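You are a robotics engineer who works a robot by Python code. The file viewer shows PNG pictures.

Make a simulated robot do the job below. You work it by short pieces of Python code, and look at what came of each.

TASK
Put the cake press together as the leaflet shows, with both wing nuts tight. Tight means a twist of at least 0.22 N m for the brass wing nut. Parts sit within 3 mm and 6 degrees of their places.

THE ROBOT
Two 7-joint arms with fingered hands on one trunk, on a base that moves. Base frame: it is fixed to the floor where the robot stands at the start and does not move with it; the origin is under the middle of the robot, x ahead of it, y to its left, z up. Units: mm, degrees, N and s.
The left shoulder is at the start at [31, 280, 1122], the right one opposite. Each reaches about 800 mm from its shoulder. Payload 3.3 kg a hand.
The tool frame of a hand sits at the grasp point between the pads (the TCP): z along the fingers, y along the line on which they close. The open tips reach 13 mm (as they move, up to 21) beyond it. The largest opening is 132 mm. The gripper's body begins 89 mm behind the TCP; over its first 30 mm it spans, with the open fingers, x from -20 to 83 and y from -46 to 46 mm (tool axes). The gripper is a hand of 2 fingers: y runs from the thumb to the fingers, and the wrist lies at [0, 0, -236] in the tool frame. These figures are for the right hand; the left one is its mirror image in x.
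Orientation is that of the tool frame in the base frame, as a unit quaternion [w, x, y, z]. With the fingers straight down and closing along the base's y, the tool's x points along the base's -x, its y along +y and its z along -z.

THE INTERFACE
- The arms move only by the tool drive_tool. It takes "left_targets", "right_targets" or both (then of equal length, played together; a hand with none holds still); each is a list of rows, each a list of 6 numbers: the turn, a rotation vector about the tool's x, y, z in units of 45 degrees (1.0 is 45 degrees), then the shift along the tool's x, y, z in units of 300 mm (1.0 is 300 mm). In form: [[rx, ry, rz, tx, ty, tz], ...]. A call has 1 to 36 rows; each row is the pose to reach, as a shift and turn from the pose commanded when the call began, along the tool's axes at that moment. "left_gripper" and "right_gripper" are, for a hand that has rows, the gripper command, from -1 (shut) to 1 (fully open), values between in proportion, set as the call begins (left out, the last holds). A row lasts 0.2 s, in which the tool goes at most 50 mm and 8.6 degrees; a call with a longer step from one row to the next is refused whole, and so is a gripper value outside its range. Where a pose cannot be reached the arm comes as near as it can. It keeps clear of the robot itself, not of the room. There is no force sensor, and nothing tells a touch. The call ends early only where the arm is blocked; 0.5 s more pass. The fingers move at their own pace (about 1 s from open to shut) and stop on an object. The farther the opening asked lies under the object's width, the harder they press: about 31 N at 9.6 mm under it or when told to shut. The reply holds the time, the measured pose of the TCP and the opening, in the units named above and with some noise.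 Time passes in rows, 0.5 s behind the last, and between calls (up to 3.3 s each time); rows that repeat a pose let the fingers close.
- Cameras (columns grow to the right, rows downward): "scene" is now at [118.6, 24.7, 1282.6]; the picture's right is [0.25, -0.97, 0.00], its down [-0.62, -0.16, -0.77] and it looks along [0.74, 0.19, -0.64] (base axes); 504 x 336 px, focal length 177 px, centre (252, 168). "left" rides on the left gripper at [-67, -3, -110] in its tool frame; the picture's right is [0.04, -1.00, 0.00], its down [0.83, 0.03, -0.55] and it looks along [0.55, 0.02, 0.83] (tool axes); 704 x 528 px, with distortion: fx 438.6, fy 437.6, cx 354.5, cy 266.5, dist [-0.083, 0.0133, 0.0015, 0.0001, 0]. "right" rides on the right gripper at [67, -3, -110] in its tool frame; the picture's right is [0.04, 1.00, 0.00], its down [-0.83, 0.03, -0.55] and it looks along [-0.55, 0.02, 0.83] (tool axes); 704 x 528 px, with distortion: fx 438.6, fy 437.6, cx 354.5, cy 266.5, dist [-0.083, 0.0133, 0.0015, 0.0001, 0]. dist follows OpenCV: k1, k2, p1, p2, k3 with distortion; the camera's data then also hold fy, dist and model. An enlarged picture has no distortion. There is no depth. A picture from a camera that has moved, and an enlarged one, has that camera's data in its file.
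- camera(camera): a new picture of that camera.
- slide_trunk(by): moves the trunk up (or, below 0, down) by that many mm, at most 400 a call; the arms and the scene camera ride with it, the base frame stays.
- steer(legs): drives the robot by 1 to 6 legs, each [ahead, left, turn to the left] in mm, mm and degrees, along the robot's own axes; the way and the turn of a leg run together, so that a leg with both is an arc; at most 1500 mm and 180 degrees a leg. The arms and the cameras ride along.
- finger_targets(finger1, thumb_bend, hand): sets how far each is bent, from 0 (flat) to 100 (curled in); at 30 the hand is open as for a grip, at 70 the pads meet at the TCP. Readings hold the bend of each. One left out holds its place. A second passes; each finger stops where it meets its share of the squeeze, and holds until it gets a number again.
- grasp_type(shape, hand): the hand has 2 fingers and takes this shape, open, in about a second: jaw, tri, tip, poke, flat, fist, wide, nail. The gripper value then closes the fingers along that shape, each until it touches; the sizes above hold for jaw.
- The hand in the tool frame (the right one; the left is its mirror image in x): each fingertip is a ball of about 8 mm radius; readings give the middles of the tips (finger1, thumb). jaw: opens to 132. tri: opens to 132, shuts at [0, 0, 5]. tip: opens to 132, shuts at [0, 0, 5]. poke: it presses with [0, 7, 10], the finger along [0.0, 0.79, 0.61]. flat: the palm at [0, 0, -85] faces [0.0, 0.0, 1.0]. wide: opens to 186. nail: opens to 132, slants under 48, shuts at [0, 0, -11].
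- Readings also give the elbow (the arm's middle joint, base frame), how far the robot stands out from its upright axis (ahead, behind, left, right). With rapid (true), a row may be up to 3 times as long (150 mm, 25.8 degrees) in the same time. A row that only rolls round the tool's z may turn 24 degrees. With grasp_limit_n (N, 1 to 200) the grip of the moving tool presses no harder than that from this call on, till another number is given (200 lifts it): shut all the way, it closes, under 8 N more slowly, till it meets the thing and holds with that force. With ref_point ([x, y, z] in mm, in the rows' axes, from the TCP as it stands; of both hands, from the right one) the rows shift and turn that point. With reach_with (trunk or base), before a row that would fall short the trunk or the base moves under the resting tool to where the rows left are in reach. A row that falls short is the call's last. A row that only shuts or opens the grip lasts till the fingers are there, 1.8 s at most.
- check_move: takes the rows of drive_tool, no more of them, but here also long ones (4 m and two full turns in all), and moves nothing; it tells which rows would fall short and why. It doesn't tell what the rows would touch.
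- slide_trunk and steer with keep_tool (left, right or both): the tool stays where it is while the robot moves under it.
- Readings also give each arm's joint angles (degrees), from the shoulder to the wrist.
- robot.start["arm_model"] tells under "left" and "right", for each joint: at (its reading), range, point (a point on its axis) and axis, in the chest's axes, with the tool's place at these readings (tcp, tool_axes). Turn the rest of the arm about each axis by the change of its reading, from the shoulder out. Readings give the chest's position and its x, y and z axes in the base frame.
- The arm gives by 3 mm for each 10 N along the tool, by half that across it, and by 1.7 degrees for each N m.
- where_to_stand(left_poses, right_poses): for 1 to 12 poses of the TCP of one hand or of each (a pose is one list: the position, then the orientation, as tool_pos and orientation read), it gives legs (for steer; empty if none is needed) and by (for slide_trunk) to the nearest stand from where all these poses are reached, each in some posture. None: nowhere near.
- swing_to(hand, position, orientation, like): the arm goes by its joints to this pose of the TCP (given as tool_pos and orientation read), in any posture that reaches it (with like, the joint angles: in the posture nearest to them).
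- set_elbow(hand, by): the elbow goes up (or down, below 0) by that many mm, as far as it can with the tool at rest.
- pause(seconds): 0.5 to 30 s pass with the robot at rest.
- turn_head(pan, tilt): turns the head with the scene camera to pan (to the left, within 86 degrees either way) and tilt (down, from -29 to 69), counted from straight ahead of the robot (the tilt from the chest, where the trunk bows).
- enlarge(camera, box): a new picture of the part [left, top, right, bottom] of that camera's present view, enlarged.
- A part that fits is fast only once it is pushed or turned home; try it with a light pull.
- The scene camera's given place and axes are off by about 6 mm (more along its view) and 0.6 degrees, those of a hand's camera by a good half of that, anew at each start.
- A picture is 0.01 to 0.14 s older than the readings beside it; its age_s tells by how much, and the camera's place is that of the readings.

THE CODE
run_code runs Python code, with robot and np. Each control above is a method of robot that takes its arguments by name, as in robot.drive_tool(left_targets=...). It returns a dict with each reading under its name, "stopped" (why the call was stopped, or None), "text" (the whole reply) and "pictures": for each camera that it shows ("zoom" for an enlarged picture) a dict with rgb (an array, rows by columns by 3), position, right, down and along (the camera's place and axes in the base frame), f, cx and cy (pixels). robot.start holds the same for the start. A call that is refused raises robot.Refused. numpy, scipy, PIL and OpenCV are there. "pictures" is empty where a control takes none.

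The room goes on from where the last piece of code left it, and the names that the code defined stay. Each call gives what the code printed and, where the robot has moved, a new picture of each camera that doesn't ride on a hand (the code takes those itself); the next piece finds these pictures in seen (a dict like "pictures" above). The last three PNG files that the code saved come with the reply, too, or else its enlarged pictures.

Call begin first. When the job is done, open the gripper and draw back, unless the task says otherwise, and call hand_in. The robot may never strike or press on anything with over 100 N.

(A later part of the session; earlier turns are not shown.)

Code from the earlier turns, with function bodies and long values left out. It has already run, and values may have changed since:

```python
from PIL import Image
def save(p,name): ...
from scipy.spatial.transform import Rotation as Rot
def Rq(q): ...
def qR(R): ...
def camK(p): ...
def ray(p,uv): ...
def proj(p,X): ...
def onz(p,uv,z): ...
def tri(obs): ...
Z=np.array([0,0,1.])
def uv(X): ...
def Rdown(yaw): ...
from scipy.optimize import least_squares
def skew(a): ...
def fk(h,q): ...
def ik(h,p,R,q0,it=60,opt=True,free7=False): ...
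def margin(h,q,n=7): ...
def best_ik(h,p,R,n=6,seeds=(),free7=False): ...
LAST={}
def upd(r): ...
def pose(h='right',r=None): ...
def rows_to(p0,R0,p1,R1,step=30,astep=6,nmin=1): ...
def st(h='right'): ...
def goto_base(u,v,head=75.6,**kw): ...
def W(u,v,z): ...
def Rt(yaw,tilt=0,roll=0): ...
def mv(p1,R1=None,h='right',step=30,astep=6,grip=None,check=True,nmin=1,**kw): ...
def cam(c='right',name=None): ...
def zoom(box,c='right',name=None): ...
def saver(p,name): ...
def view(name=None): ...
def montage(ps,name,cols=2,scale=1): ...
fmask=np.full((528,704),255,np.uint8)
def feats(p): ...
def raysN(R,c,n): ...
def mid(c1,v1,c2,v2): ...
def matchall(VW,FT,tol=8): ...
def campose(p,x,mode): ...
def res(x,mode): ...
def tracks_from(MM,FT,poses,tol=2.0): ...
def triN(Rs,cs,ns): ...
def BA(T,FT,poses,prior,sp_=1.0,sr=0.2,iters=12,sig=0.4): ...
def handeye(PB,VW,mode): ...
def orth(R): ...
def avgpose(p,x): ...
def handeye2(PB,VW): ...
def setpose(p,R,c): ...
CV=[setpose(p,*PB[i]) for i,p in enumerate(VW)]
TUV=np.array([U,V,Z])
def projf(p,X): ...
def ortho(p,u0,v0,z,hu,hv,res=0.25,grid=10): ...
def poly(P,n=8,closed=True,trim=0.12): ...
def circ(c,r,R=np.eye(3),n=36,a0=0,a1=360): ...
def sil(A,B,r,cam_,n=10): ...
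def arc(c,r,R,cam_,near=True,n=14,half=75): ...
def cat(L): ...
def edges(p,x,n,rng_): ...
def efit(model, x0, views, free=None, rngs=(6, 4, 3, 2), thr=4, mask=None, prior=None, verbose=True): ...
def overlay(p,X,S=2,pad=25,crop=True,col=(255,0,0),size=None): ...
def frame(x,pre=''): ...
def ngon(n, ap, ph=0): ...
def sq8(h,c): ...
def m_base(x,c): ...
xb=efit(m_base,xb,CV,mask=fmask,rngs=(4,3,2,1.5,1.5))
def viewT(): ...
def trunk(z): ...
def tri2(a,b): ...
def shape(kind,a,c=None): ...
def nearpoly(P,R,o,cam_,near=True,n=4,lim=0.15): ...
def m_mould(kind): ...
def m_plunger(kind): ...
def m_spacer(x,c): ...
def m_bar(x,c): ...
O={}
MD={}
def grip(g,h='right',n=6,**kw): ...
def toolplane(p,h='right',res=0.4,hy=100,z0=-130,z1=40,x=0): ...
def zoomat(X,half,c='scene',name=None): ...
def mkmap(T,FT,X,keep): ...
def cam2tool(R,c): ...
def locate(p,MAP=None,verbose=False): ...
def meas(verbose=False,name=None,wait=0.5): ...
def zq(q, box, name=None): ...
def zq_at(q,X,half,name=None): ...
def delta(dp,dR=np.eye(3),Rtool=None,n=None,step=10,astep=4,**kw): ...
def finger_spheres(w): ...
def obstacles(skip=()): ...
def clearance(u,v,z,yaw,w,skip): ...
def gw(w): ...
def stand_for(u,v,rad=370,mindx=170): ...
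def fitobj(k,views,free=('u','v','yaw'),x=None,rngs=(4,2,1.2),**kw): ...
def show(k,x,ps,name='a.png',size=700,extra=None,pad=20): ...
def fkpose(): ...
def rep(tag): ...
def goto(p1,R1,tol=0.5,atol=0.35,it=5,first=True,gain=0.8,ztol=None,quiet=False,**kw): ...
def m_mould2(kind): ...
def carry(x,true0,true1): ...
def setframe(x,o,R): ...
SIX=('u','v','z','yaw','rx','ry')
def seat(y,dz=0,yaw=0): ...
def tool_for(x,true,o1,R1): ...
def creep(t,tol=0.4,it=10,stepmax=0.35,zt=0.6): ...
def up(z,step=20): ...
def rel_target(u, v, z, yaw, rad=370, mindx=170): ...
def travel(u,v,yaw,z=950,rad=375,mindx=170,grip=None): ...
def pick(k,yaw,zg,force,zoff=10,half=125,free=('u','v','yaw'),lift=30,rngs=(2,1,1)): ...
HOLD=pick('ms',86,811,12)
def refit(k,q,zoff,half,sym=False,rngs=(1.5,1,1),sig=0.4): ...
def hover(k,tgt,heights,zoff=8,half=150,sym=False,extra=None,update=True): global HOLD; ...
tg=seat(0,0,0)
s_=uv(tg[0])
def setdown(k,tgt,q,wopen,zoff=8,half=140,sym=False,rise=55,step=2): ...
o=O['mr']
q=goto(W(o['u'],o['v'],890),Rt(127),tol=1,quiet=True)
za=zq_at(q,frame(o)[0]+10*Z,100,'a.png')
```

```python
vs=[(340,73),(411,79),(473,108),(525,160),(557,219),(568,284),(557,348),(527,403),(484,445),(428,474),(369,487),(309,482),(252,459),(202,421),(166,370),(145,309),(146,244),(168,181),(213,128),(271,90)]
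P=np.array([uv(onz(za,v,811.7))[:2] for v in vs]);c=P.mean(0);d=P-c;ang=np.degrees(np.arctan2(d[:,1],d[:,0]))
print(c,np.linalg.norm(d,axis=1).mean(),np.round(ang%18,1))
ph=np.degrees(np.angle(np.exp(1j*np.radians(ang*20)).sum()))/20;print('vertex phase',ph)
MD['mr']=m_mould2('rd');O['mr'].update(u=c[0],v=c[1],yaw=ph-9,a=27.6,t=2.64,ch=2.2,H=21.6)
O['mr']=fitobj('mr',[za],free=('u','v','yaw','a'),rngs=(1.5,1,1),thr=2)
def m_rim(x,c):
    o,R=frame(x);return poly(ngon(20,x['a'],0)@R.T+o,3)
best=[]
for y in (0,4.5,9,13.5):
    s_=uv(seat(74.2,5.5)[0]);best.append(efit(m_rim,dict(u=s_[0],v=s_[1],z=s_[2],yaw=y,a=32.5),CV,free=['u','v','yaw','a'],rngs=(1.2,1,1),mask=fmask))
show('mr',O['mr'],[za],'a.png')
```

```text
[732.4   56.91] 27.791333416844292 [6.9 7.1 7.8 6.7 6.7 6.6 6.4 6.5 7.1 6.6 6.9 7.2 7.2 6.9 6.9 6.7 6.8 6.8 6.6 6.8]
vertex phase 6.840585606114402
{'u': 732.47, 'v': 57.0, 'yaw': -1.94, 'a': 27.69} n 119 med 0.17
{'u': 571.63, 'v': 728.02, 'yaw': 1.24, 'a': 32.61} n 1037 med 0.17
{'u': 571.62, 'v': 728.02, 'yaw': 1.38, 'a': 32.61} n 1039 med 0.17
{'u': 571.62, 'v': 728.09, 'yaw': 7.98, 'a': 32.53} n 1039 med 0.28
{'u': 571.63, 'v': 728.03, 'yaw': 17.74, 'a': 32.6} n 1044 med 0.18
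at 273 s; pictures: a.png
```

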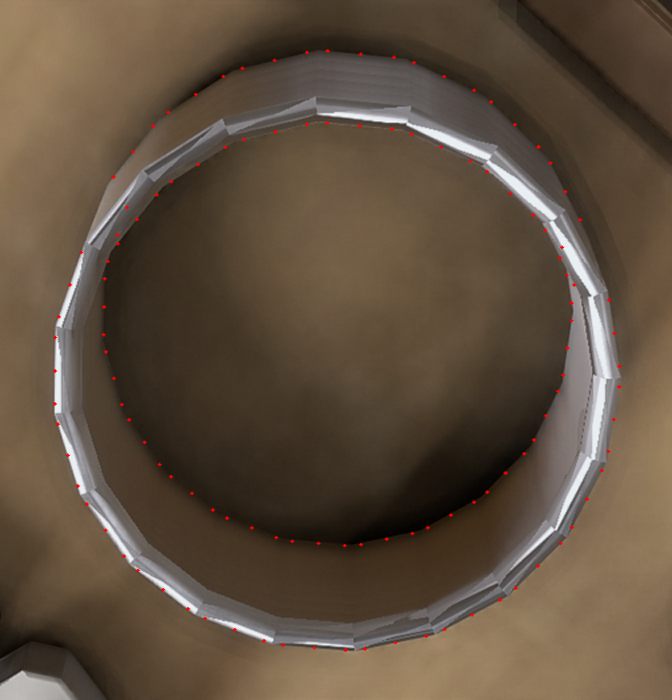

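```python
O['mr']['yaw']=-2.1
q=goto(W(O['mr']['u'],O['mr']['v'],850),Rt(124),tol=1,step=12,quiet=True);save(q,'b.png')
HOLD=pick('mr',124,811.5,12,half=135)
```

```text
err [ 0.08 -0.38 -0.34] [ 0.18  0.07 -0.09] inl 37
 err [ 0.55 -0.12 -0.3 ] [ 0.01  0.23 -0.13] inl 12
(49.6, [[-0.1, 33.2, 5.2], [0.5, -32.9, 3.8]], [55.0, 55.0])
{'u': 732.42, 'v': 56.9, 'yaw': -1.63} n 85 med 0.28
{'u': 731.73, 'v': 56.55, 'z': 820.26, 'yaw': -1.66, 'rx': 0.05, 'ry': -0.01}
{'u': 731.54, 'v': 56.72, 'z': 819.98, 'yaw': -1.26, 'rx': 0.38, 'ry': 0.98} n 87 med 0.24
width 49.6 [[-0.1, 33.2, 5.2], [0.5, -32.9, 3.8]]
at 285 s; pictures: scene, b.png, a.png
```

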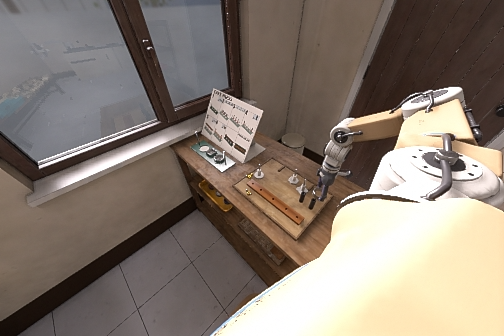

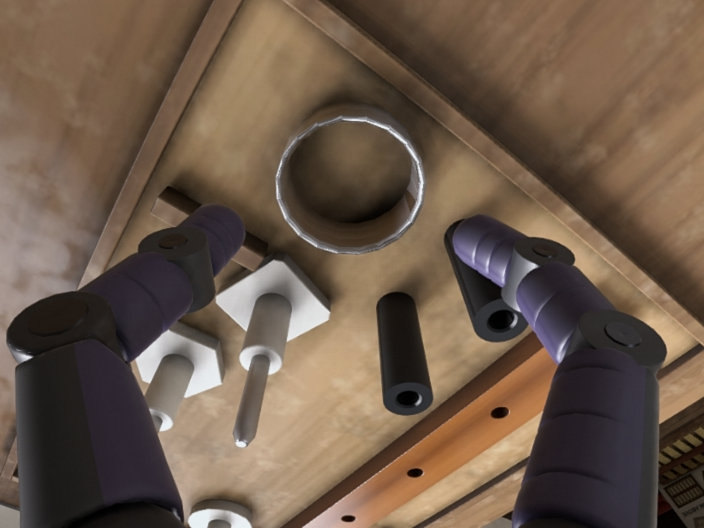

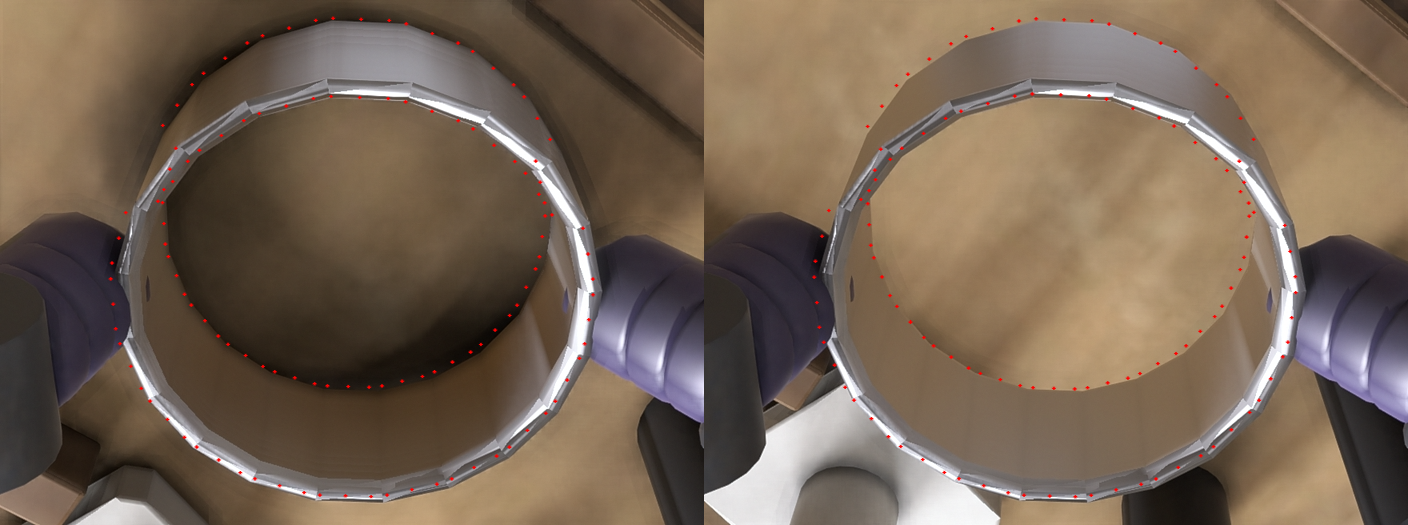

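```python
def score(k,x,p,thr=2):
    c=np.array(p['position']);X,D=MD[k](x,c);a=projf(p,X);b=projf(p,X+0.2*D);t=b-a;t/=np.linalg.norm(t,axis=1)[:,None];n=np.c_[-t[:,1],t[:,0]]
    d,g=edges(p,a,n,1.0*p.get('sc',1));return float(np.mean(np.exp(-0.5*(d/p.get('sc',1)/0.35)**2)*np.minimum(1,g/5)))
def msfit(k,z,x,fr,sig=0.4,d=0.7,rngs=(1.2,1)):
    out=[]
    for du,dv in((0,0),(d,0),(-d,0),(0,d),(0,-d),(d,d),(-d,-d),(d,-d),(-d,d)):
        y=dict(x,u=x['u']+du,v=x['v']+dv)
        pr={f:(x.get(f,0),sig) for f in('rx','ry') if f in fr}
        y=efit(MD[k],y,[z],free=fr,rngs=rngs,thr=2,prior=pr,verbose=False);out.append((score(k,y,z),y))
    out.sort(key=lambda t:-t[0]);print('scores',[round(s,2) for s,_ in out],{f:round(out[0][1][f],2) for f in fr});return out[0][1]
def refit(k,q,zoff,half,sym=False,rngs=(1.2,1),sig=0.4):
    x=carry(*HOLD,q['true']);z=zq_at(q,frame(x)[0]+zoff*Z,half)
    return msfit(k,z,x,[f for f in SIX if f!='yaw' or not sym],sig,rngs=rngs),z
HOLD=(dict(HOLD[0],rx=0,ry=0,yaw=-1.8),HOLD[1])
q=meas();x,z=refit('mr',q,10,135);HOLD=(x,q['true']);show('mr',x,[z],'b.png')
tg=seat(74.2,0,-36);s_=uv(tg[0])
up(950);mv(W(572,200,950),Rt(91));goto_base(135,s_[1]-345);st()
q=hover('mr',tg,[45,8])
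```

```text
scores [0.61, 0.5, 0.39, 0.35, 0.3, 0.29, 0.29, 0.26, 0.24] {'u': 731.12, 'v': 56.24, 'z': 820.82, 'yaw': -1.98, 'rx': 0.23, 'ry': 0.19}
base [137.21 381.2 ] 76.3
right p [734.1 567.2 950.8] uv [569.98 731.94 950.8 ] z-axis [ 0.  0. -1.] w 49.5 q [87.9, 65.2, -94.6, 100.2, -83.2, -2.4, 34.0] base [227.7, 335.1, 76.3]
 err [ 0.17 -0.29  0.62] [ 0.09 -0.06  0.11] inl 171
scores [0.66, 0.51, 0.41, 0.39, 0.35, 0.33, 0.32, 0.28, 0.23] {'u': 571.5, 'v': 728.41, 'z': 836.74, 'yaw': -35.15, 'rx': 0.31, 'ry': -0.23}
 err [-0.51 -0.65 -0.12] [ 0.1  -0.06 -0.24] inl 85
 creep 3 [0.07 0.17 0.15]
scores [0.65, 0.39, 0.39, 0.36, 0.36, 0.34, 0.34, 0.34, 0.33] {'u': 571.6, 'v': 727.79, 'z': 800.43, 'yaw': -34.67, 'rx': -0.21, 'ry': -0.24}
target [571.69 728.   792.54]
at 303 s; pictures: scene, b.png, a.png
```

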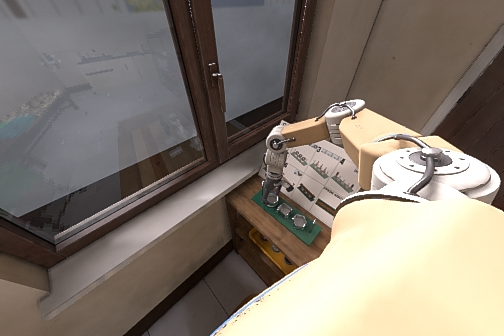

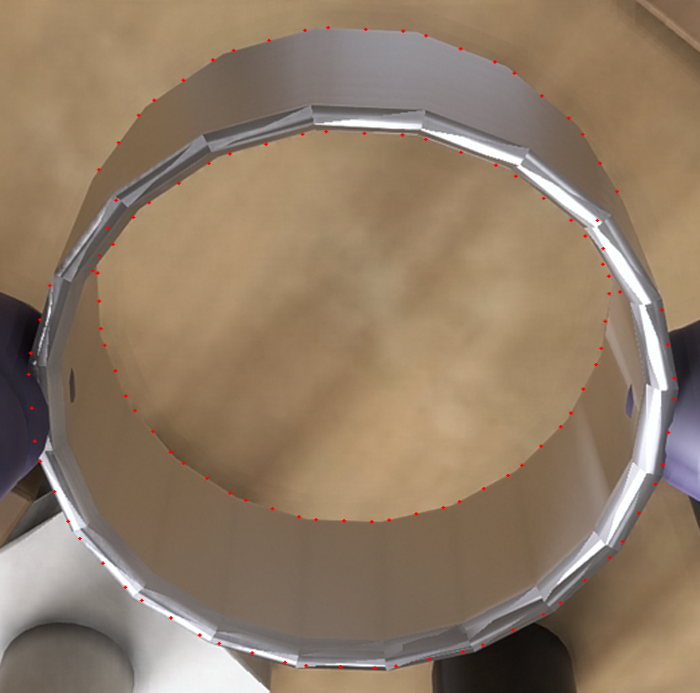

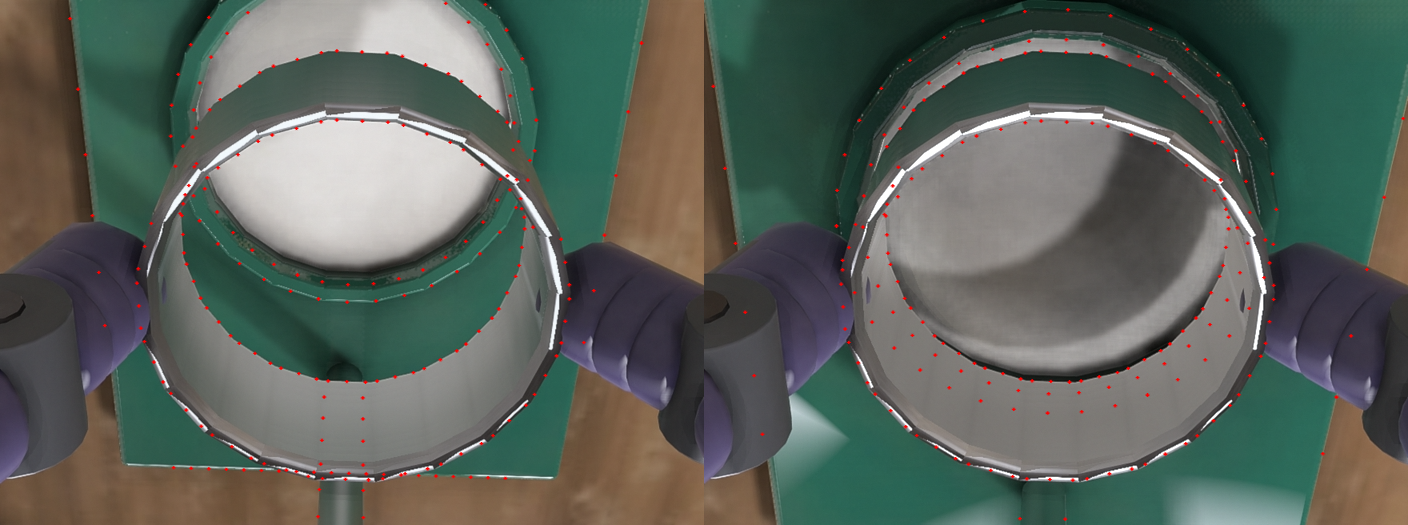

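```python
q=setdown('mr',tg,q,68,half=150)
print(LAST['stands out'])
up(930)
VM=[]
for (u,v,z,yaw) in [(560,665,925,91),(535,670,925,30),(590,660,930,170)]:
    mv(W(u,v,z),Rt(yaw));VM.append(meas())
for k in('mh','ms','mr'):
    MD['t']=m_mould({'mh':'hex','ms':'sq','mr':'rd'}[k]);x=dict(O[k],t=1.4,H=21.8,a=O[k]['a']-0.1)
    x=efit(MD['t'],x,VM,free=['u','v','yaw','H'],rngs=(1.5,1,1))
print([uv(seat(y)[0]) for y in(-74.2,0,74.2)])
montage(VM[1:],'b.png')
```

```text
creep 3 [-0.34 -0.2  -0.12]
pred {'u': 572.08, 'v': 728.06, 'z': 792.66, 'yaw': -34.69, 'rx': -0.23, 'ry': -0.31}
scores [0.59, 0.49, 0.38, 0.37, 0.36, 0.36, 0.35, 0.32, 0.27] {'u': 572.04, 'v': 727.99, 'z': 793.1, 'yaw': -34.72, 'rx': -0.14, 'ry': -0.29}
(68.2, [[-0.5, 41.9, 4.5], [-0.5, -42.6, 5.6]], [49.0, 49.0])
{'u': 572.08, 'v': 728.12, 'yaw': -35.06} n 110 med 0.24
target [571.69 728.   792.54]
[402.0, 291.0, 574.0, 588.0]
{'u': 574.45, 'v': 579.53, 'yaw': 61.42, 'H': 20.28} n 122 med 0.33
{'u': 573.47, 'v': 654.66, 'yaw': 0.66, 'H': 22.0} n 216 med 0.39
{'u': 572.27, 'v': 728.29, 'yaw': -47.81, 'H': 22.25} n 257 med 0.3
[array([574.45, 579.63, 792.54]), array([573.07, 653.81, 792.54]), array([571.69, 728.  , 792.54])]
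at 324 s; pictures: scene, a.png, b.png
```

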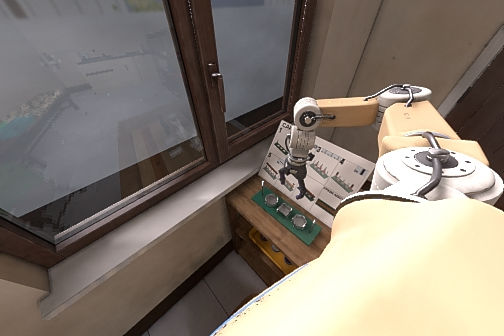

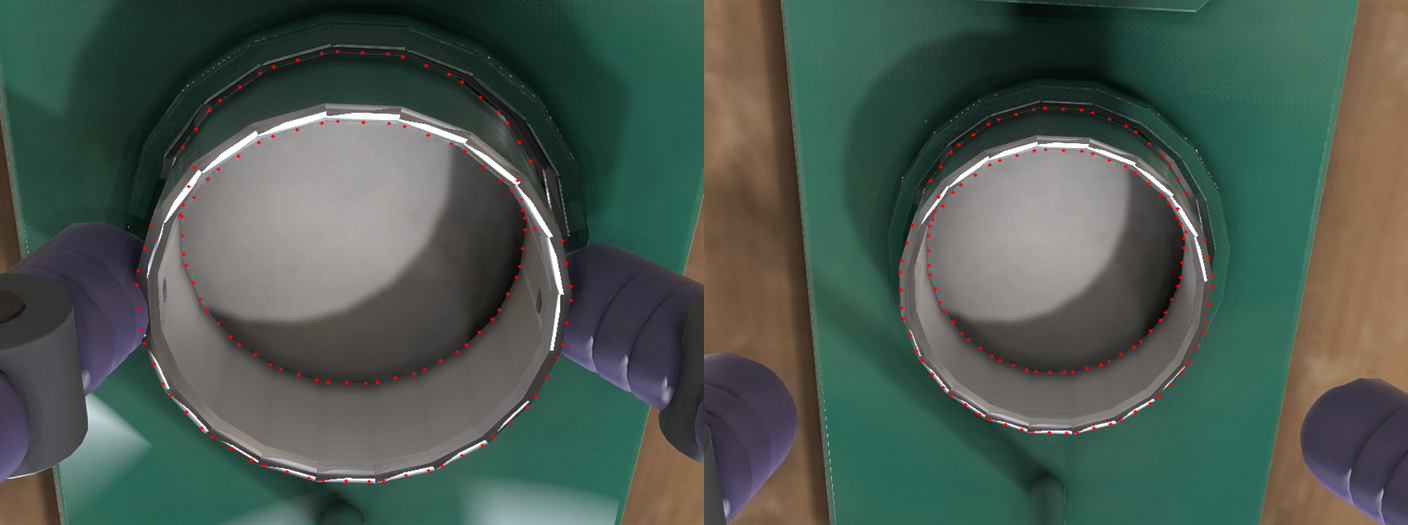

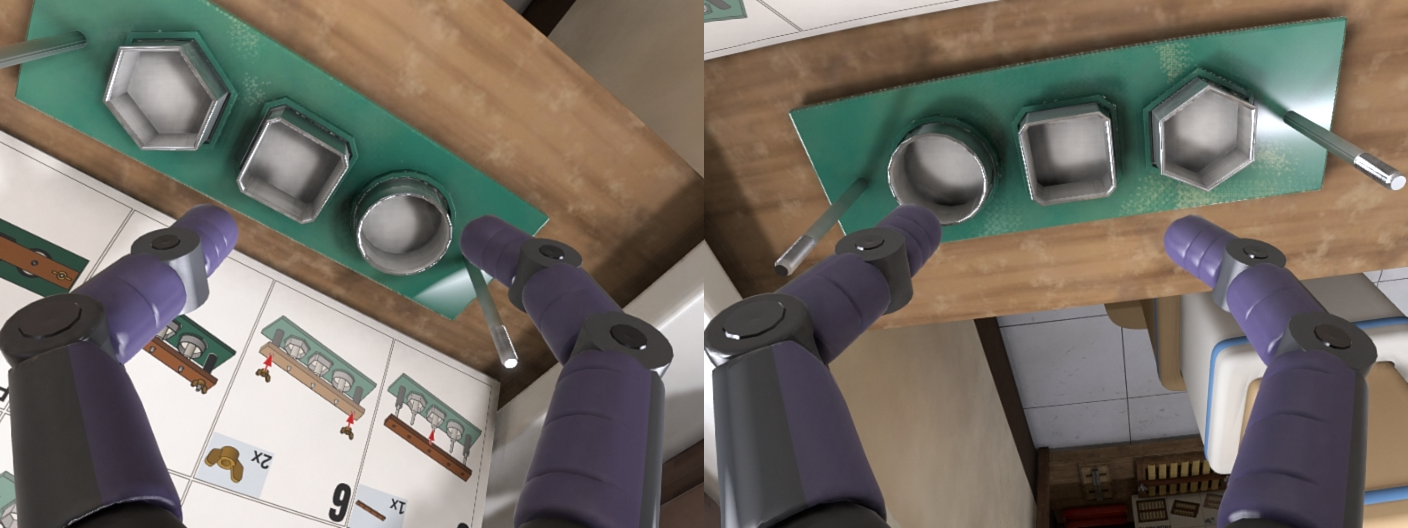

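```python
def m_plunger2(kind):
    def m(x,c):
        o,R=frame(x);T=lambda P:np.array(P,float)@R.T+o;L=[]
        L.append(poly(T(shape(kind,x['a'],x.get('c',0))+[0,0,x['h']]),{'hex':8,'sq':6,'rd':3}[kind]))
        L.append(sil(T([0,0,x['h']+4]),T([0,0,x['h']+22]),x['rc'],c,6))
        L.append(arc(T([0,0,x['h']]),x['rc'],R,c,True,8,55))
        L.append(sil(T([0,0,x['hc']+6]),T([0,0,x['H']-9]),x['r'],c,10))
        return cat(L)
    return m
for k,kind in(('ph','hex'),('ps','sq'),('pr','rd')):
    MD[k]=m_plunger2(kind);O[k].update(h=9,hc=43.7,rc=8.95,r=3.97)
mv(W(560,650,950),Rt(93.8),grip=gw(36))
o=O['ph'];print(clearance(o['u'],o['v'],831,93.8,36,['ph']))
travel(o['u'],o['v'],93.8,mindx=190)
q=goto(W(o['u'],o['v'],900),Rt(93.8),tol=1,quiet=True);za=zq_at(q,frame(o)[0]+30*Z,120)
q=goto(W(o['u'],o['v'],860),Rt(93.8),tol=1,step=12,quiet=True);zb=zq_at(q,frame(o)[0]+30*Z,170)
x=fitobj('ph',[za,zb],free=('u','v','yaw','a','h','rc','r'),rngs=(2,1,1),thr=2);O['ph']=x
show('ph',x,[za,zb],'a.png');save(q,'b.png')
```

```text
(36.8, 'ps')
base [125.78   0.7 ] 75.7
right p [773.    6.1 952.5] uv [747.2  198.15 952.5 ] z-axis [-0. -0. -1.] w 37.5 q [69.9, 99.1, -82.7, 94.9, -76.8, 2.1, -7.7] base [122.1, -30.4, 75.7]
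 err [0.6  0.56 0.87] [-0.08  0.19 -0.03] inl 99
 err [ 0.1  -0.3  -0.94] [-0.04 -0.15  0.04] inl 56
code22:16: RuntimeWarning: invalid value encountered in sqrt
  return np.r_[C+r*(k*w+np.sqrt(1-k*k)*s),C+r*(k*w-np.sqrt(1-k*k)*s)],np.tile(d,(2*n,1))
{'u': 744.64, 'v': 196.52, 'yaw': 3.76, 'a': 22.34, 'h': 9.56, 'rc': 8.95, 'r': 3.97} n 167 med 0.13
at 336 s; pictures: scene, a.png, b.png
```

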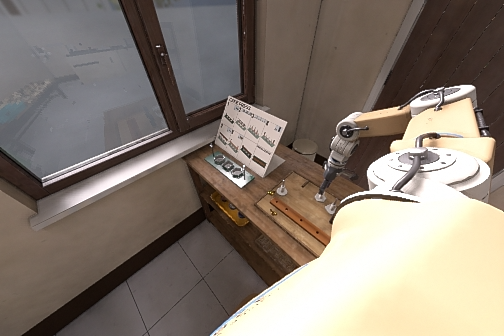

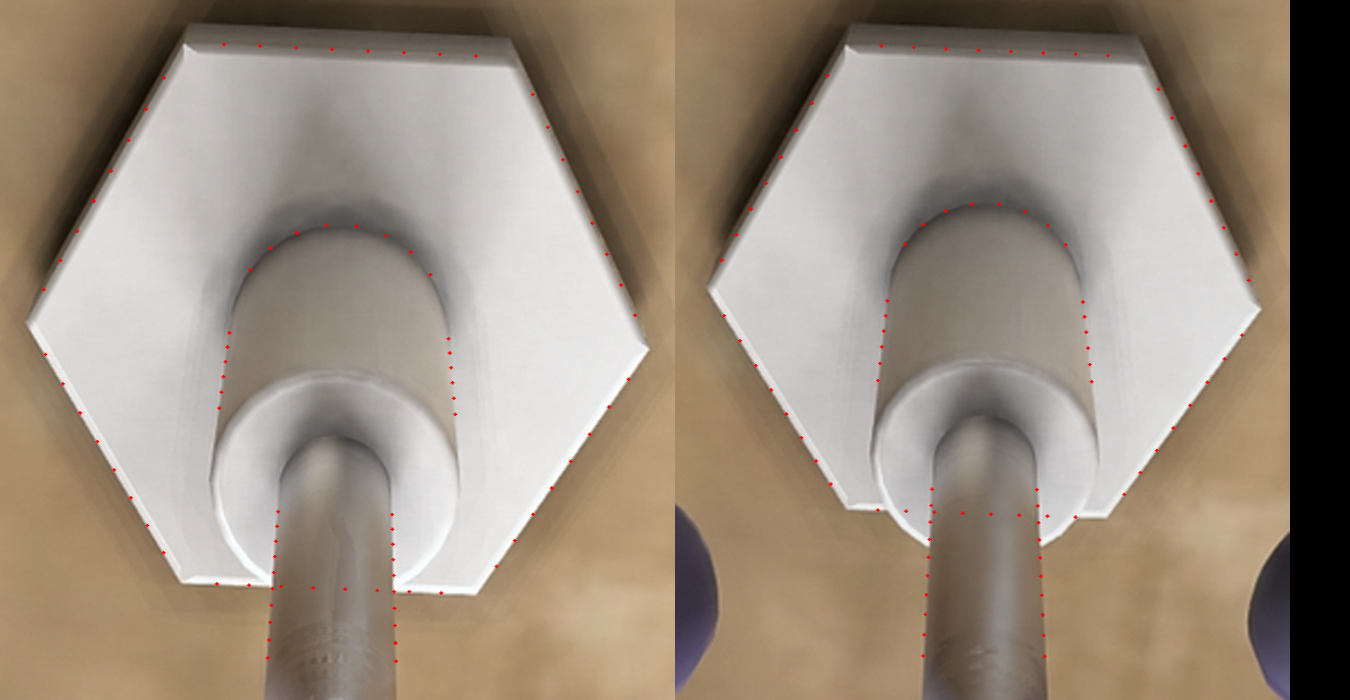

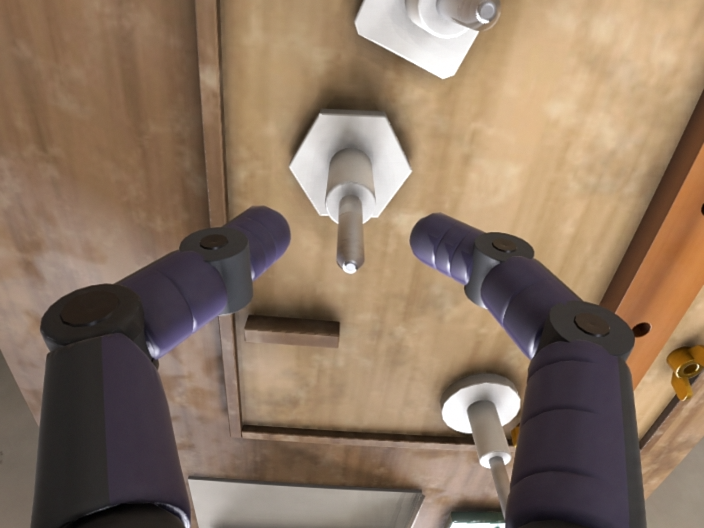

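```python
HOLD=pick('ph',93.8,830,12,zoff=42,half=215)
```

```text
err [-0.36  0.46  0.02] [0.31 0.13 0.04] inl 27
(15.6, [[-0.1, 13.9, 5.4], [-0.3, -15.3, 4.1]], [66.0, 65.0])
{'u': 744.8, 'v': 196.58, 'yaw': 2.87} n 63 med 0.28
{'u': 745.21, 'v': 197.32, 'z': 820.99, 'yaw': 2.88, 'rx': -0.01, 'ry': -0.03}
{'u': 744.94, 'v': 197.04, 'z': 821.3, 'yaw': 4.16, 'rx': -0.48, 'ry': 0.25} n 66 med 0.18
width 15.6 [[-0.1, 13.9, 5.4], [-0.3, -15.3, 4.1]]
at 345 s; pictures: scene, a.png
```

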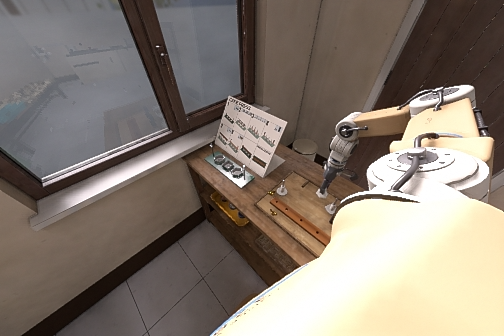

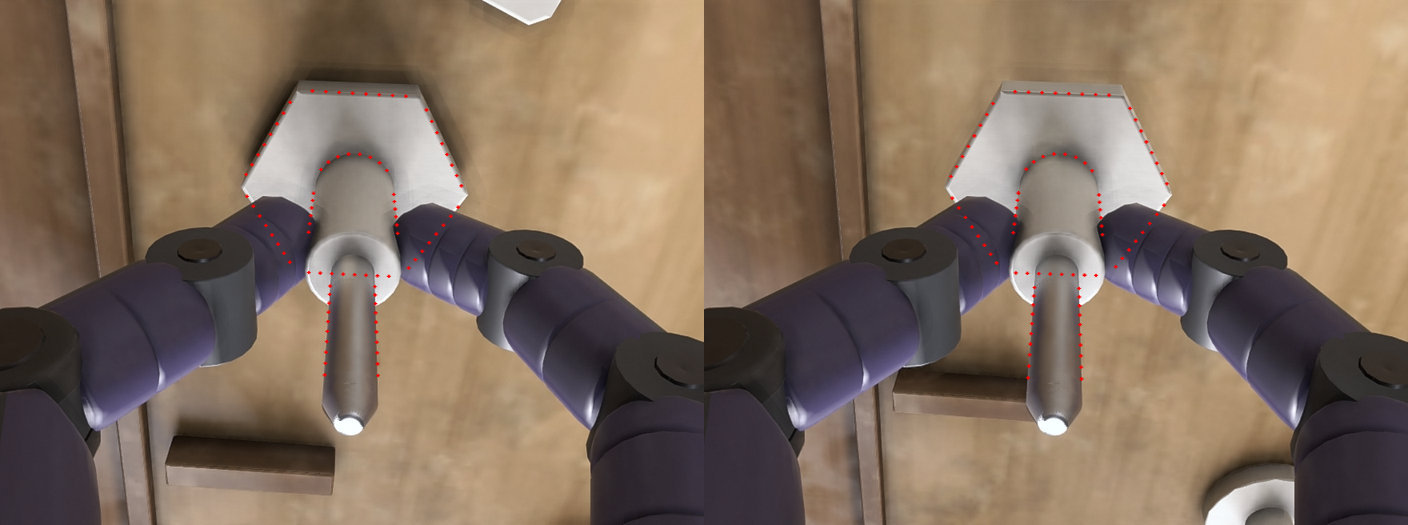

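```python
def m_plunger3(kind,tip=True):
    def m(x,c):
        o,R=frame(x);T=lambda P:np.array(P,float)@R.T+o;L=[];cl=R.T@(c-o);w=cl[:2]/np.linalg.norm(cl[:2])
        P=shape(kind,x['a'],x.get('c',0));N=len(P)
        for i in range(N):
            j=(i+1)%N;e=P[j]-P[i];nn=np.array([e[1],-e[0],0]);nn/=np.linalg.norm(nn);n=3 if np.linalg.norm(e)<15 else 10
            f=nn[:2]@w
            if f>0.75: L.append(poly(T([P[i]+[0,0,x['hb']],P[j]+[0,0,x['hb']]]),n,False))
            elif f>0.25 and kind!='sq': L.append(poly(T([P[i]+[0,0,x['h']],P[j]+[0,0,x['h']]]),n,False))
            elif abs(f)<0.25 and kind=='sq':
                A,B=(P[i],P[j]) if P[i][:2]@w>P[j][:2]@w else (P[j],P[i]);L.append(poly(T([A+[0,0,x['h']],A*.45+B*.55+[0,0,x['h']]]),n,False))
        L.append(sil(T([0,0,x['h']+3]),T([0,0,x['h']+14]),x['rc'],c,5))
        L.append(arc(T([0,0,x['h']]),x['rc'],R,c,True,8,55))
        a=np.degrees(np.arctan2(w[1],w[0]))
        for s in(1,-1): L.append(circ(T([0,0,x['hc']]),x['rc'],R,4,a+s*125-12,a+s*125+20))
        L.append(sil(T([0,0,x['hc']+10]),T([0,0,x['H']-9]),x['r'],c,8))
        L.append(arc(T([0,0,x['H']]),x['rt'],R,c,False,7,60))
        return cat(L)
    return m
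MD['ph']=m_plunger3('hex');O['ph'].update(hb=0.7,rt=1.8,H=84)
sh=efit(MD['ph'],O['ph'],[za,zb,q],free=['hb','hc','H'],rngs=(3,2,1,1),thr=2);O['ph']=sh
HOLD=(dict(HOLD[0],yaw=3.6,rx=0,ry=0,**{k:sh[k] for k in('hb','hc','H','rt')}),HOLD[1])
q=meas();x,z=refit('ph',q,50,200,rngs=(2,1,1),sig=1);HOLD=(x,q['true'])
Image.fromarray(overlay(z,MD['ph'](x,q['position'])[0],size=800)).save('b.png')
def mould_tgt(k,yaw):
    o=O[k];return W(o['u'],o['v'],792.7),TUV.T@Rot.from_euler('z',yaw,degrees=True).as_matrix()
def mould_pts(k): return lambda c:MD[k](O[k],c)[0]
```

```text
{'hb': 2.33, 'hc': 43.84, 'H': 84.05} n 233 med 0.17
Traceback (most recent call last):
  File "code45", line 14, in refit
    return msfit(k,z,x,[f for f in SIX if f!='yaw' or not sym],sig,rngs=rngs),z
           ~~~~~^^^^^^^^^^^^^^^^^^^^^^^^^^^^^^^^^^^^^^^^^^^^^^^^^^^^^^^^^^^^^
  File "code45", line 10, in msfit
    y=efit(MD[k],y,[z],free=fr,rngs=rngs,thr=2,prior=pr,verbose=False);out.append((score(k,y,z),y))
  File "code22", line 51, in efit
    s=least_squares(f,[x[k] for k in free],loss='cauchy',f_scale=max(0.3,rg/8),diff_step=None,x_scale=1.0)
  File "code22", line 48, in f
    o=[((projf(p,model(xx,c)[0][ok])-e)*n).sum(1)*w for p,c,ok,e,n,w in data]
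                 ~~~~~~~~~~~~~~^^^^
IndexError: boolean index did not match indexed array along axis 0; size of axis is 69 but size of corresponding boolean axis is 79
at 346 s; pictures: scene, 687_zoom.png
```

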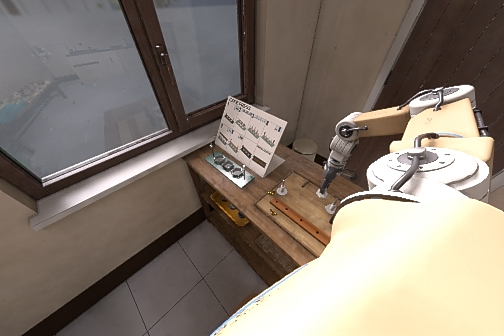

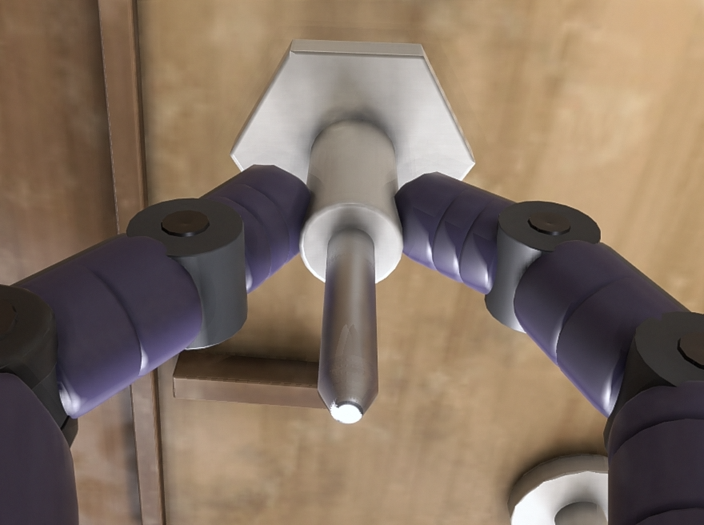

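```python
def efit(model,x0,views,free=None,rngs=(6,4,3,2),thr=4,mask=None,prior=None,verbose=True):
    x=dict(x0);free=free or list(x)
    for k in free: x.setdefault(k,0.)
    for rg in rngs:
        data=[]
        for p in views:
            c=np.array(p['position']);X,D=model(x,c);a=projf(p,X);b=projf(p,X+0.2*D);t=b-a;t/=np.linalg.norm(t,axis=1)[:,None];n=np.c_[-t[:,1],t[:,0]]
            H,Wd=p['rgb'].shape[:2];ok=(a[:,0]>4)&(a[:,0]<Wd-5)&(a[:,1]>4)&(a[:,1]<H-5)&((X-c)@p['along']>20)
            m=p.get('mask',mask)
            if m is not None: ok&=m[np.clip(a[:,1],0,H-1).astype(int),np.clip(a[:,0],0,Wd-1).astype(int)]>0
            d,g=edges(p,a,n,rg*p.get('sc',1));ok&=g>thr/np.sqrt(p.get('sc',1))
            data.append((p,c,ok,(a+d[:,None]*n)[ok],n[ok],np.minimum(1,g[ok]/15)**0.5/p.get('sc',1)))
        y0=np.array([x[k] for k in free])
        def f(y):
            xx=dict(x);xx.update(zip(free,y0+y));o=[]
            for p,c,ok,e,n,w in data:
                X=model(xx,c)[0]
                o.append(((projf(p,X[ok])-e)*n).sum(1)*w if len(X)==len(ok) else np.full(len(e),50.))
            if prior: o.append(np.array([(xx[k]-m_)/s_*0.3 for k,(m_,s_) in prior.items()]))
            return np.concatenate(o)
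        s=least_squares(f,np.zeros(len(free)),loss='cauchy',f_scale=max(0.3,rg/8),diff_step=1e-4 if False else None)
        x.update(zip(free,map(float,y0+s.x)))
    if verbose: print({k:round(x[k],2) for k in free},'n',len(s.fun),'med',round(float(np.median(abs(s.fun))),2))
    return x
q=meas();x,z=refit('ph',q,50,200,rngs=(2,1,1),sig=1);HOLD=(x,q['true'])
Image.fromarray(overlay(z,MD['ph'](x,q['position'])[0],size=800)).save('b.png')
def mould_tgt(k,yaw):
    o=O[k];return W(o['u'],o['v'],792.7),TUV.T@Rot.from_euler('z',yaw,degrees=True).as_matrix()
def mould_pts(k): return lambda c:MD[k](O[k],c)[0]
tg=mould_tgt('mh',1.1);s_=uv(tg[0])
up(965);mv(W(574,340,965),Rt(91));goto_base(135,s_[1]-345);st()
q=hover('ph',tg,[60,26],zoff=40,half=215,extra=mould_pts('mh'))
```

```text
scores [0.64, 0.61, 0.59, 0.58, 0.47, 0.47, 0.44, 0.43, 0.38] {'u': 744.96, 'v': 196.98, 'z': 821.19, 'yaw': 4.17, 'rx': -0.27, 'ry': 0.22}
base [139.4  231.54] 75.5
right p [709.9 406.6 965.8] uv [586.48 570.37 965.8 ] z-axis [-0.  0. -1.] w 15.5 q [95.8, 67.6, -100.8, 104.0, -83.6, 0.5, 35.0] base [192.6, 189.6, 75.5]
 err [ 0.05  0.06 -0.31] [ 0.05 -0.17  0.21] inl 230
scores [0.45, 0.43, 0.4, 0.36, 0.31, 0.27, 0.23, 0.22, 0.16] {'u': 574.11, 'v': 580.25, 'z': 850.87, 'yaw': 0.19, 'rx': -0.57, 'ry': -0.25}
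 err [-0.21  0.49  0.39] [-0.25 -0.14  0.07] inl 160
 creep 1 [ 0.15  0.09 -0.01]
scores [0.46, 0.4, 0.39, 0.37, 0.35, 0.34, 0.33, 0.28, 0.25] {'u': 574.38, 'v': 579.74, 'z': 818.34, 'yaw': 0.88, 'rx': 0.02, 'ry': -0.06}
target [574.62 579.61 792.7 ]
at 362 s; pictures: scene, b.png, a.png
```

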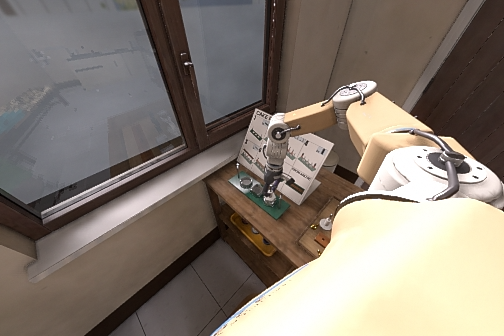

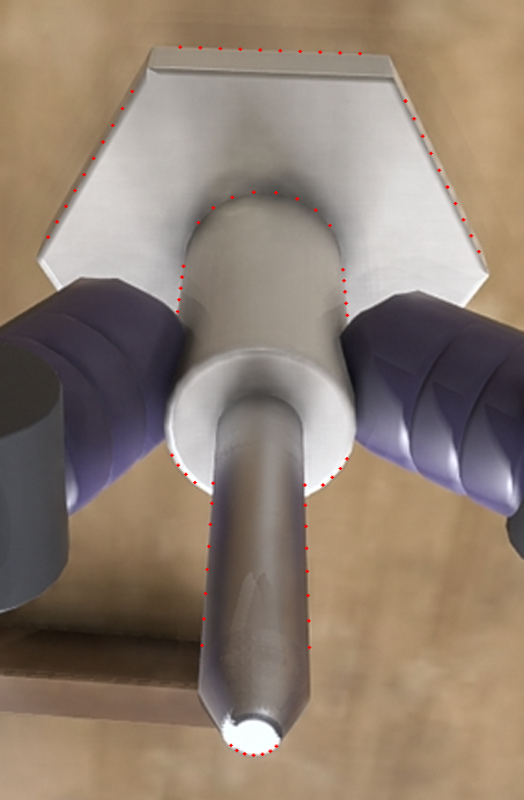

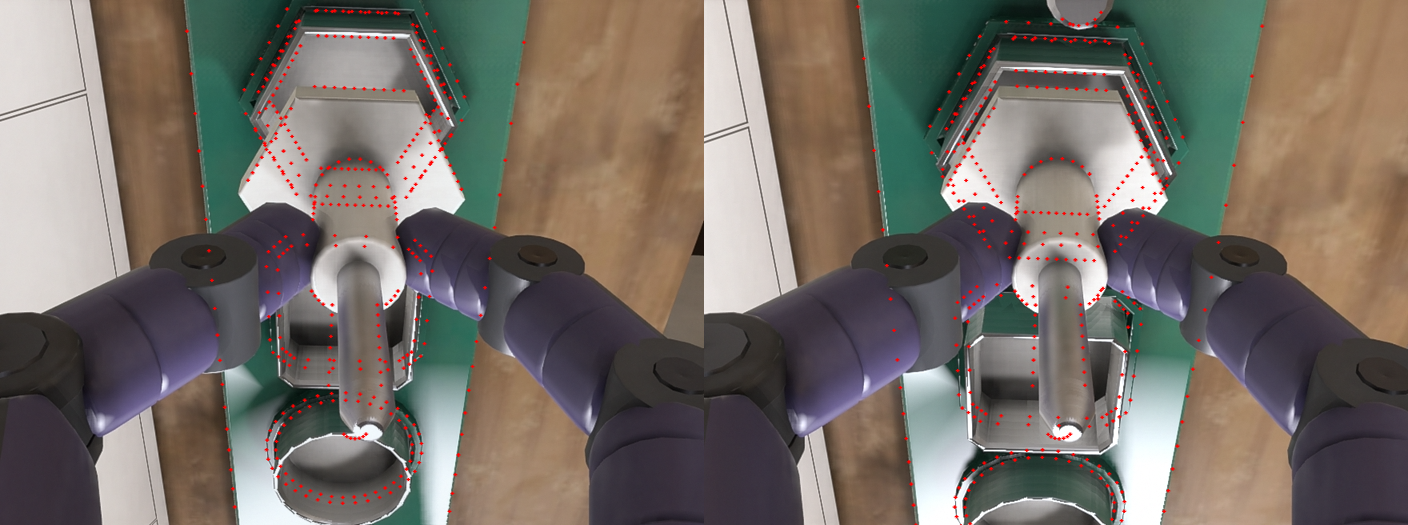

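```python
def widefit(k,q,zoff,half,sym=False,x=None,pivot=35,angs=(-4,-2,0,2,4),angs2=(-2.5,0,2.5),z=None):
    x=x or carry(*HOLD,q['true']);z=z or zq_at(q,frame(x)[0]+zoff*Z,half);o,R=frame(x);Rt_=q['true'][1];out=[]
    fr=[f for f in SIX if f!='yaw' or not sym]
    for a in angs:
        for b in angs2:
            D=Rot.from_rotvec(a*Rt_[:,0]+b*Rt_[:,1],degrees=True).as_matrix();pv=o+pivot*R[:,2]
            y=setframe(x,pv+D@(o-pv),D@R)
            y=efit(MD[k],y,[z],free=fr,rngs=(3,1.5,1),thr=2,prior={f:(y[f],3) for f in('rx','ry')},verbose=False);out.append((score(k,y,z),y))
    out.sort(key=lambda t:-t[0]);print('scores',[round(s,2) for s,_ in out[:6]],{f:round(out[0][1][f],2) for f in fr});return out[0][1],z
print(LAST['right_fingertips'],LAST['right_width'])
q=meas();x,z=widefit('ph',q,50,200)
upd(robot.pause(seconds=3));q=meas();x2,z2=widefit('ph',q,50,200,x=x,angs=(0,),angs2=(0,))
print(LAST['right_fingertips'],LAST['right_width'])
show('ph',x2,[z2],size=800)
```

```text
[[-0.4, 14.6, 3.9], [-0.7, -14.1, 3.7]] 14.4
scores [0.61, 0.5, 0.49, 0.45, 0.43, 0.4] {'u': 575.01, 'v': 578.98, 'z': 821.44, 'yaw': 0.73, 'rx': 1.31, 'ry': -1.19}
scores [0.53] {'u': 574.52, 'v': 579.47, 'z': 819.11, 'yaw': 0.9, 'rx': 0.12, 'ry': -0.38}
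[[-0.4, 14.6, 3.9], [-0.7, -14.1, 3.7]] 13.8
at 366 s; pictures: scene, a.png
```

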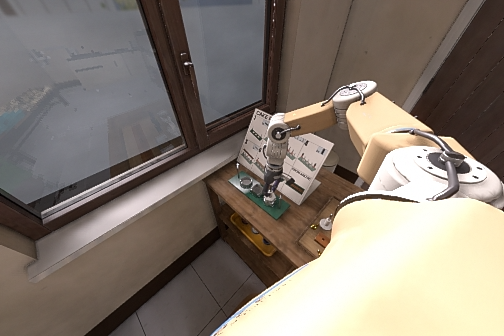

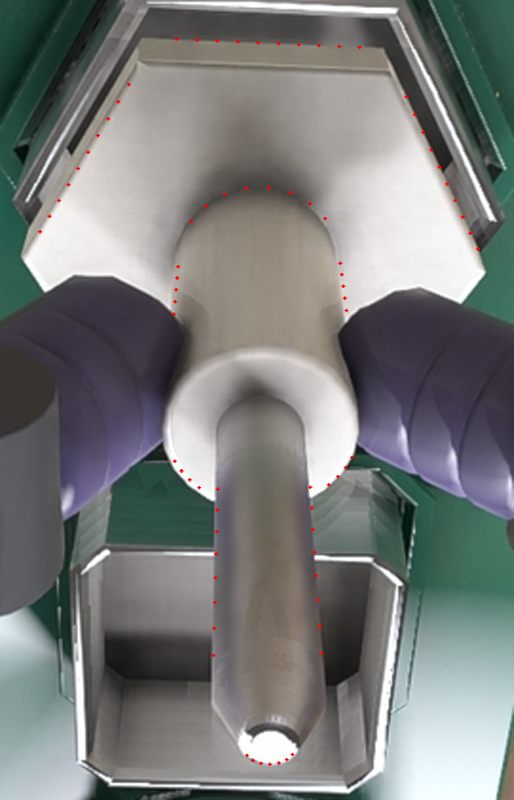

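```python
q=meas();x,z=widefit('ph',q,50,200,x=x,angs=(-1.5,0,1.5),angs2=(-1.5,0,1.5));HOLD=(x,q['true'])
t,R=tool_for(*HOLD,tg[0]+12*Z,tg[1]);t0,R0=q['true']
print(uv(t-t0),uv(Rot.from_matrix(R@R0.T).as_rotvec(degrees=True)))
e=tg[0]-frame(x)[0];delta(np.r_[e[:2]*0.7,e[2]+12],step=2.5)
q=meas();xp=carry(*HOLD,q['true']);print('pred',{k:round(xp[k],2) for k in SIX})
x,z=widefit('ph',q,50,200,angs=(-1.5,0,1.5),angs2=(-1.5,0,1.5));print(LAST['right_fingertips'],LAST['right_width'])
Image.fromarray(overlay(z,MD['ph'](x,q['position'])[0],crop=False,S=1.5)).save('a.png')
```

```text
scores [0.57, 0.55, 0.55, 0.54, 0.48, 0.47] {'u': 574.9, 'v': 578.89, 'z': 821.52, 'yaw': 0.85, 'rx': 1.4, 'ry': -0.54}
[  0.07   1.68 -16.81] [-1.41  0.52  0.24]
pred {'u': 575.58, 'v': 579.75, 'z': 805.33, 'yaw': 0.85, 'rx': 1.4, 'ry': -0.56}
scores [0.72, 0.7, 0.7, 0.7, 0.55, 0.54] {'u': 575.5, 'v': 580.2, 'z': 804.52, 'yaw': 0.97, 'rx': 0.97, 'ry': -0.42}
[[-0.4, 14.6, 3.9], [-0.7, -14.1, 3.7]] 13.7
at 369 s; pictures: scene, a.png
```

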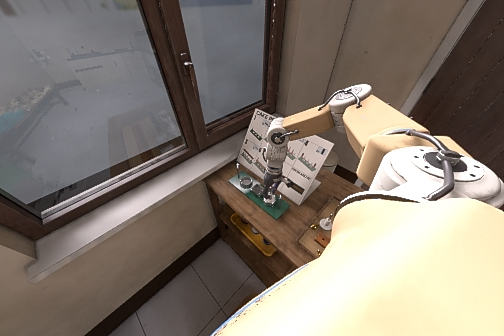

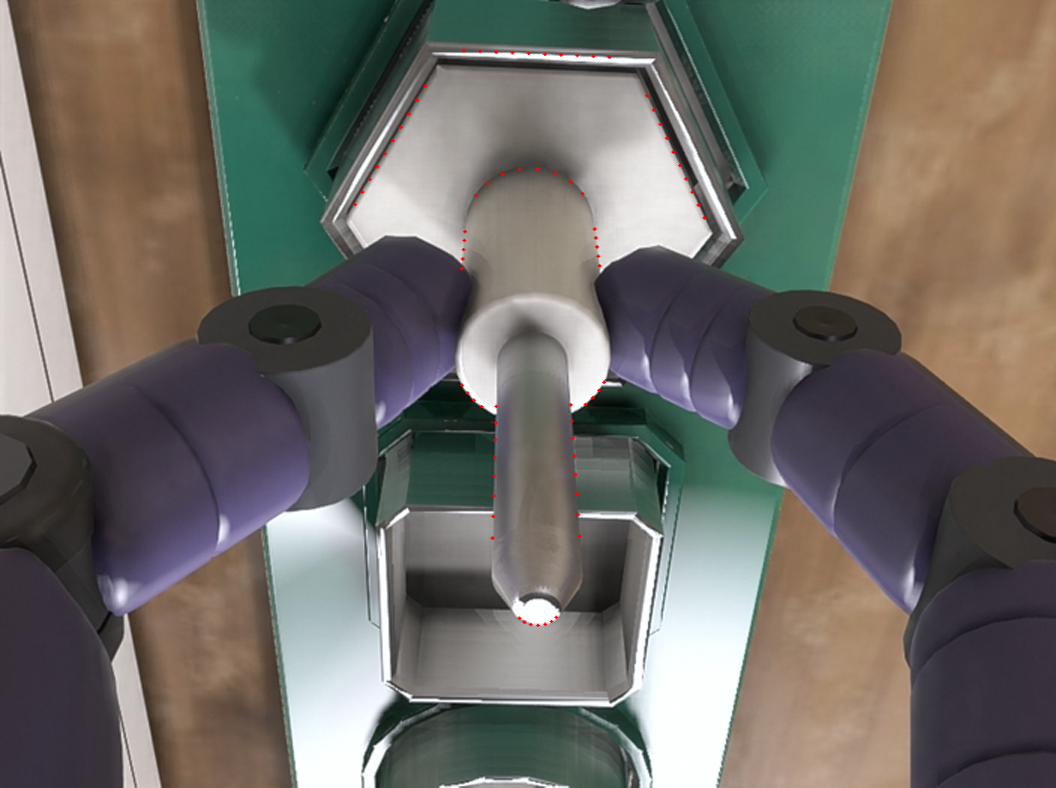

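```python
HOLD=(x,q['true']);e=tg[0]-frame(x)[0]
delta(np.r_[e[:2]*0.6,e[2]+0.2],step=2.5)
q=meas();xp=carry(*HOLD,q['true']);print('pred',{k:round(xp[k],2) for k in SIX})
t=q['true'][0]+tg[0]-frame(xp)[0];q=creep(t)
x,z=widefit('ph',q,50,200,angs=(-1.5,0,1.5),angs2=(-1.5,0,1.5))
def release_look(k,x,w=36,sym=False,rise=55):
    print(grip(gw(w)));delta(10*Z,step=5);delta((rise-10)*Z,step=15)
    q=meas();x=dict(x,z=792.7,rx=0,ry=0);z=zq_at(q,frame(x)[0]+35*Z,150)
    def m(x,c):
        o,R=frame(x);T=lambda P:np.array(P,float)@R.T+o
        return cat([sil(T([0,0,13]),T([0,0,38]),x['rc'],c,8),arc(T([0,0,x['h']]),x['rc'],R,c,True,8,55),sil(T([0,0,x['hc']+10]),T([0,0,x['H']-9]),x['r'],c,8),arc(T([0,0,x['H']]),x['rt'],R,c,False,7,60)])
    MD['stem']=m
    x=efit(m,x,[z],free=['u','v'],rngs=(3,1.5,1),thr=2);O[k]=x
    Image.fromarray(overlay(z,m(x,q['position'])[0],crop=False,S=1.3)).save('a.png');return q
if abs(x['z']-792.7)<1.6: q=release_look('ph',x)
```

```text
pred {'u': 574.08, 'v': 579.01, 'z': 793.16, 'yaw': 0.99, 'rx': 0.94, 'ry': -0.37}
 creep 2 [ 0.12 -0.01 -0.4 ]
scores [0.6, 0.6, 0.57, 0.57, 0.46, 0.45] {'u': 574.74, 'v': 579.08, 'z': 794.02, 'yaw': 0.66, 'rx': 0.73, 'ry': -0.2}
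(36.2, [[-0.2, 26.6, 5.1], [-0.6, -26.7, 4.8]], [59.0, 59.0])
{'u': 574.62, 'v': 579.48} n 46 med 0.19
at 378 s; pictures: scene, a.png
```

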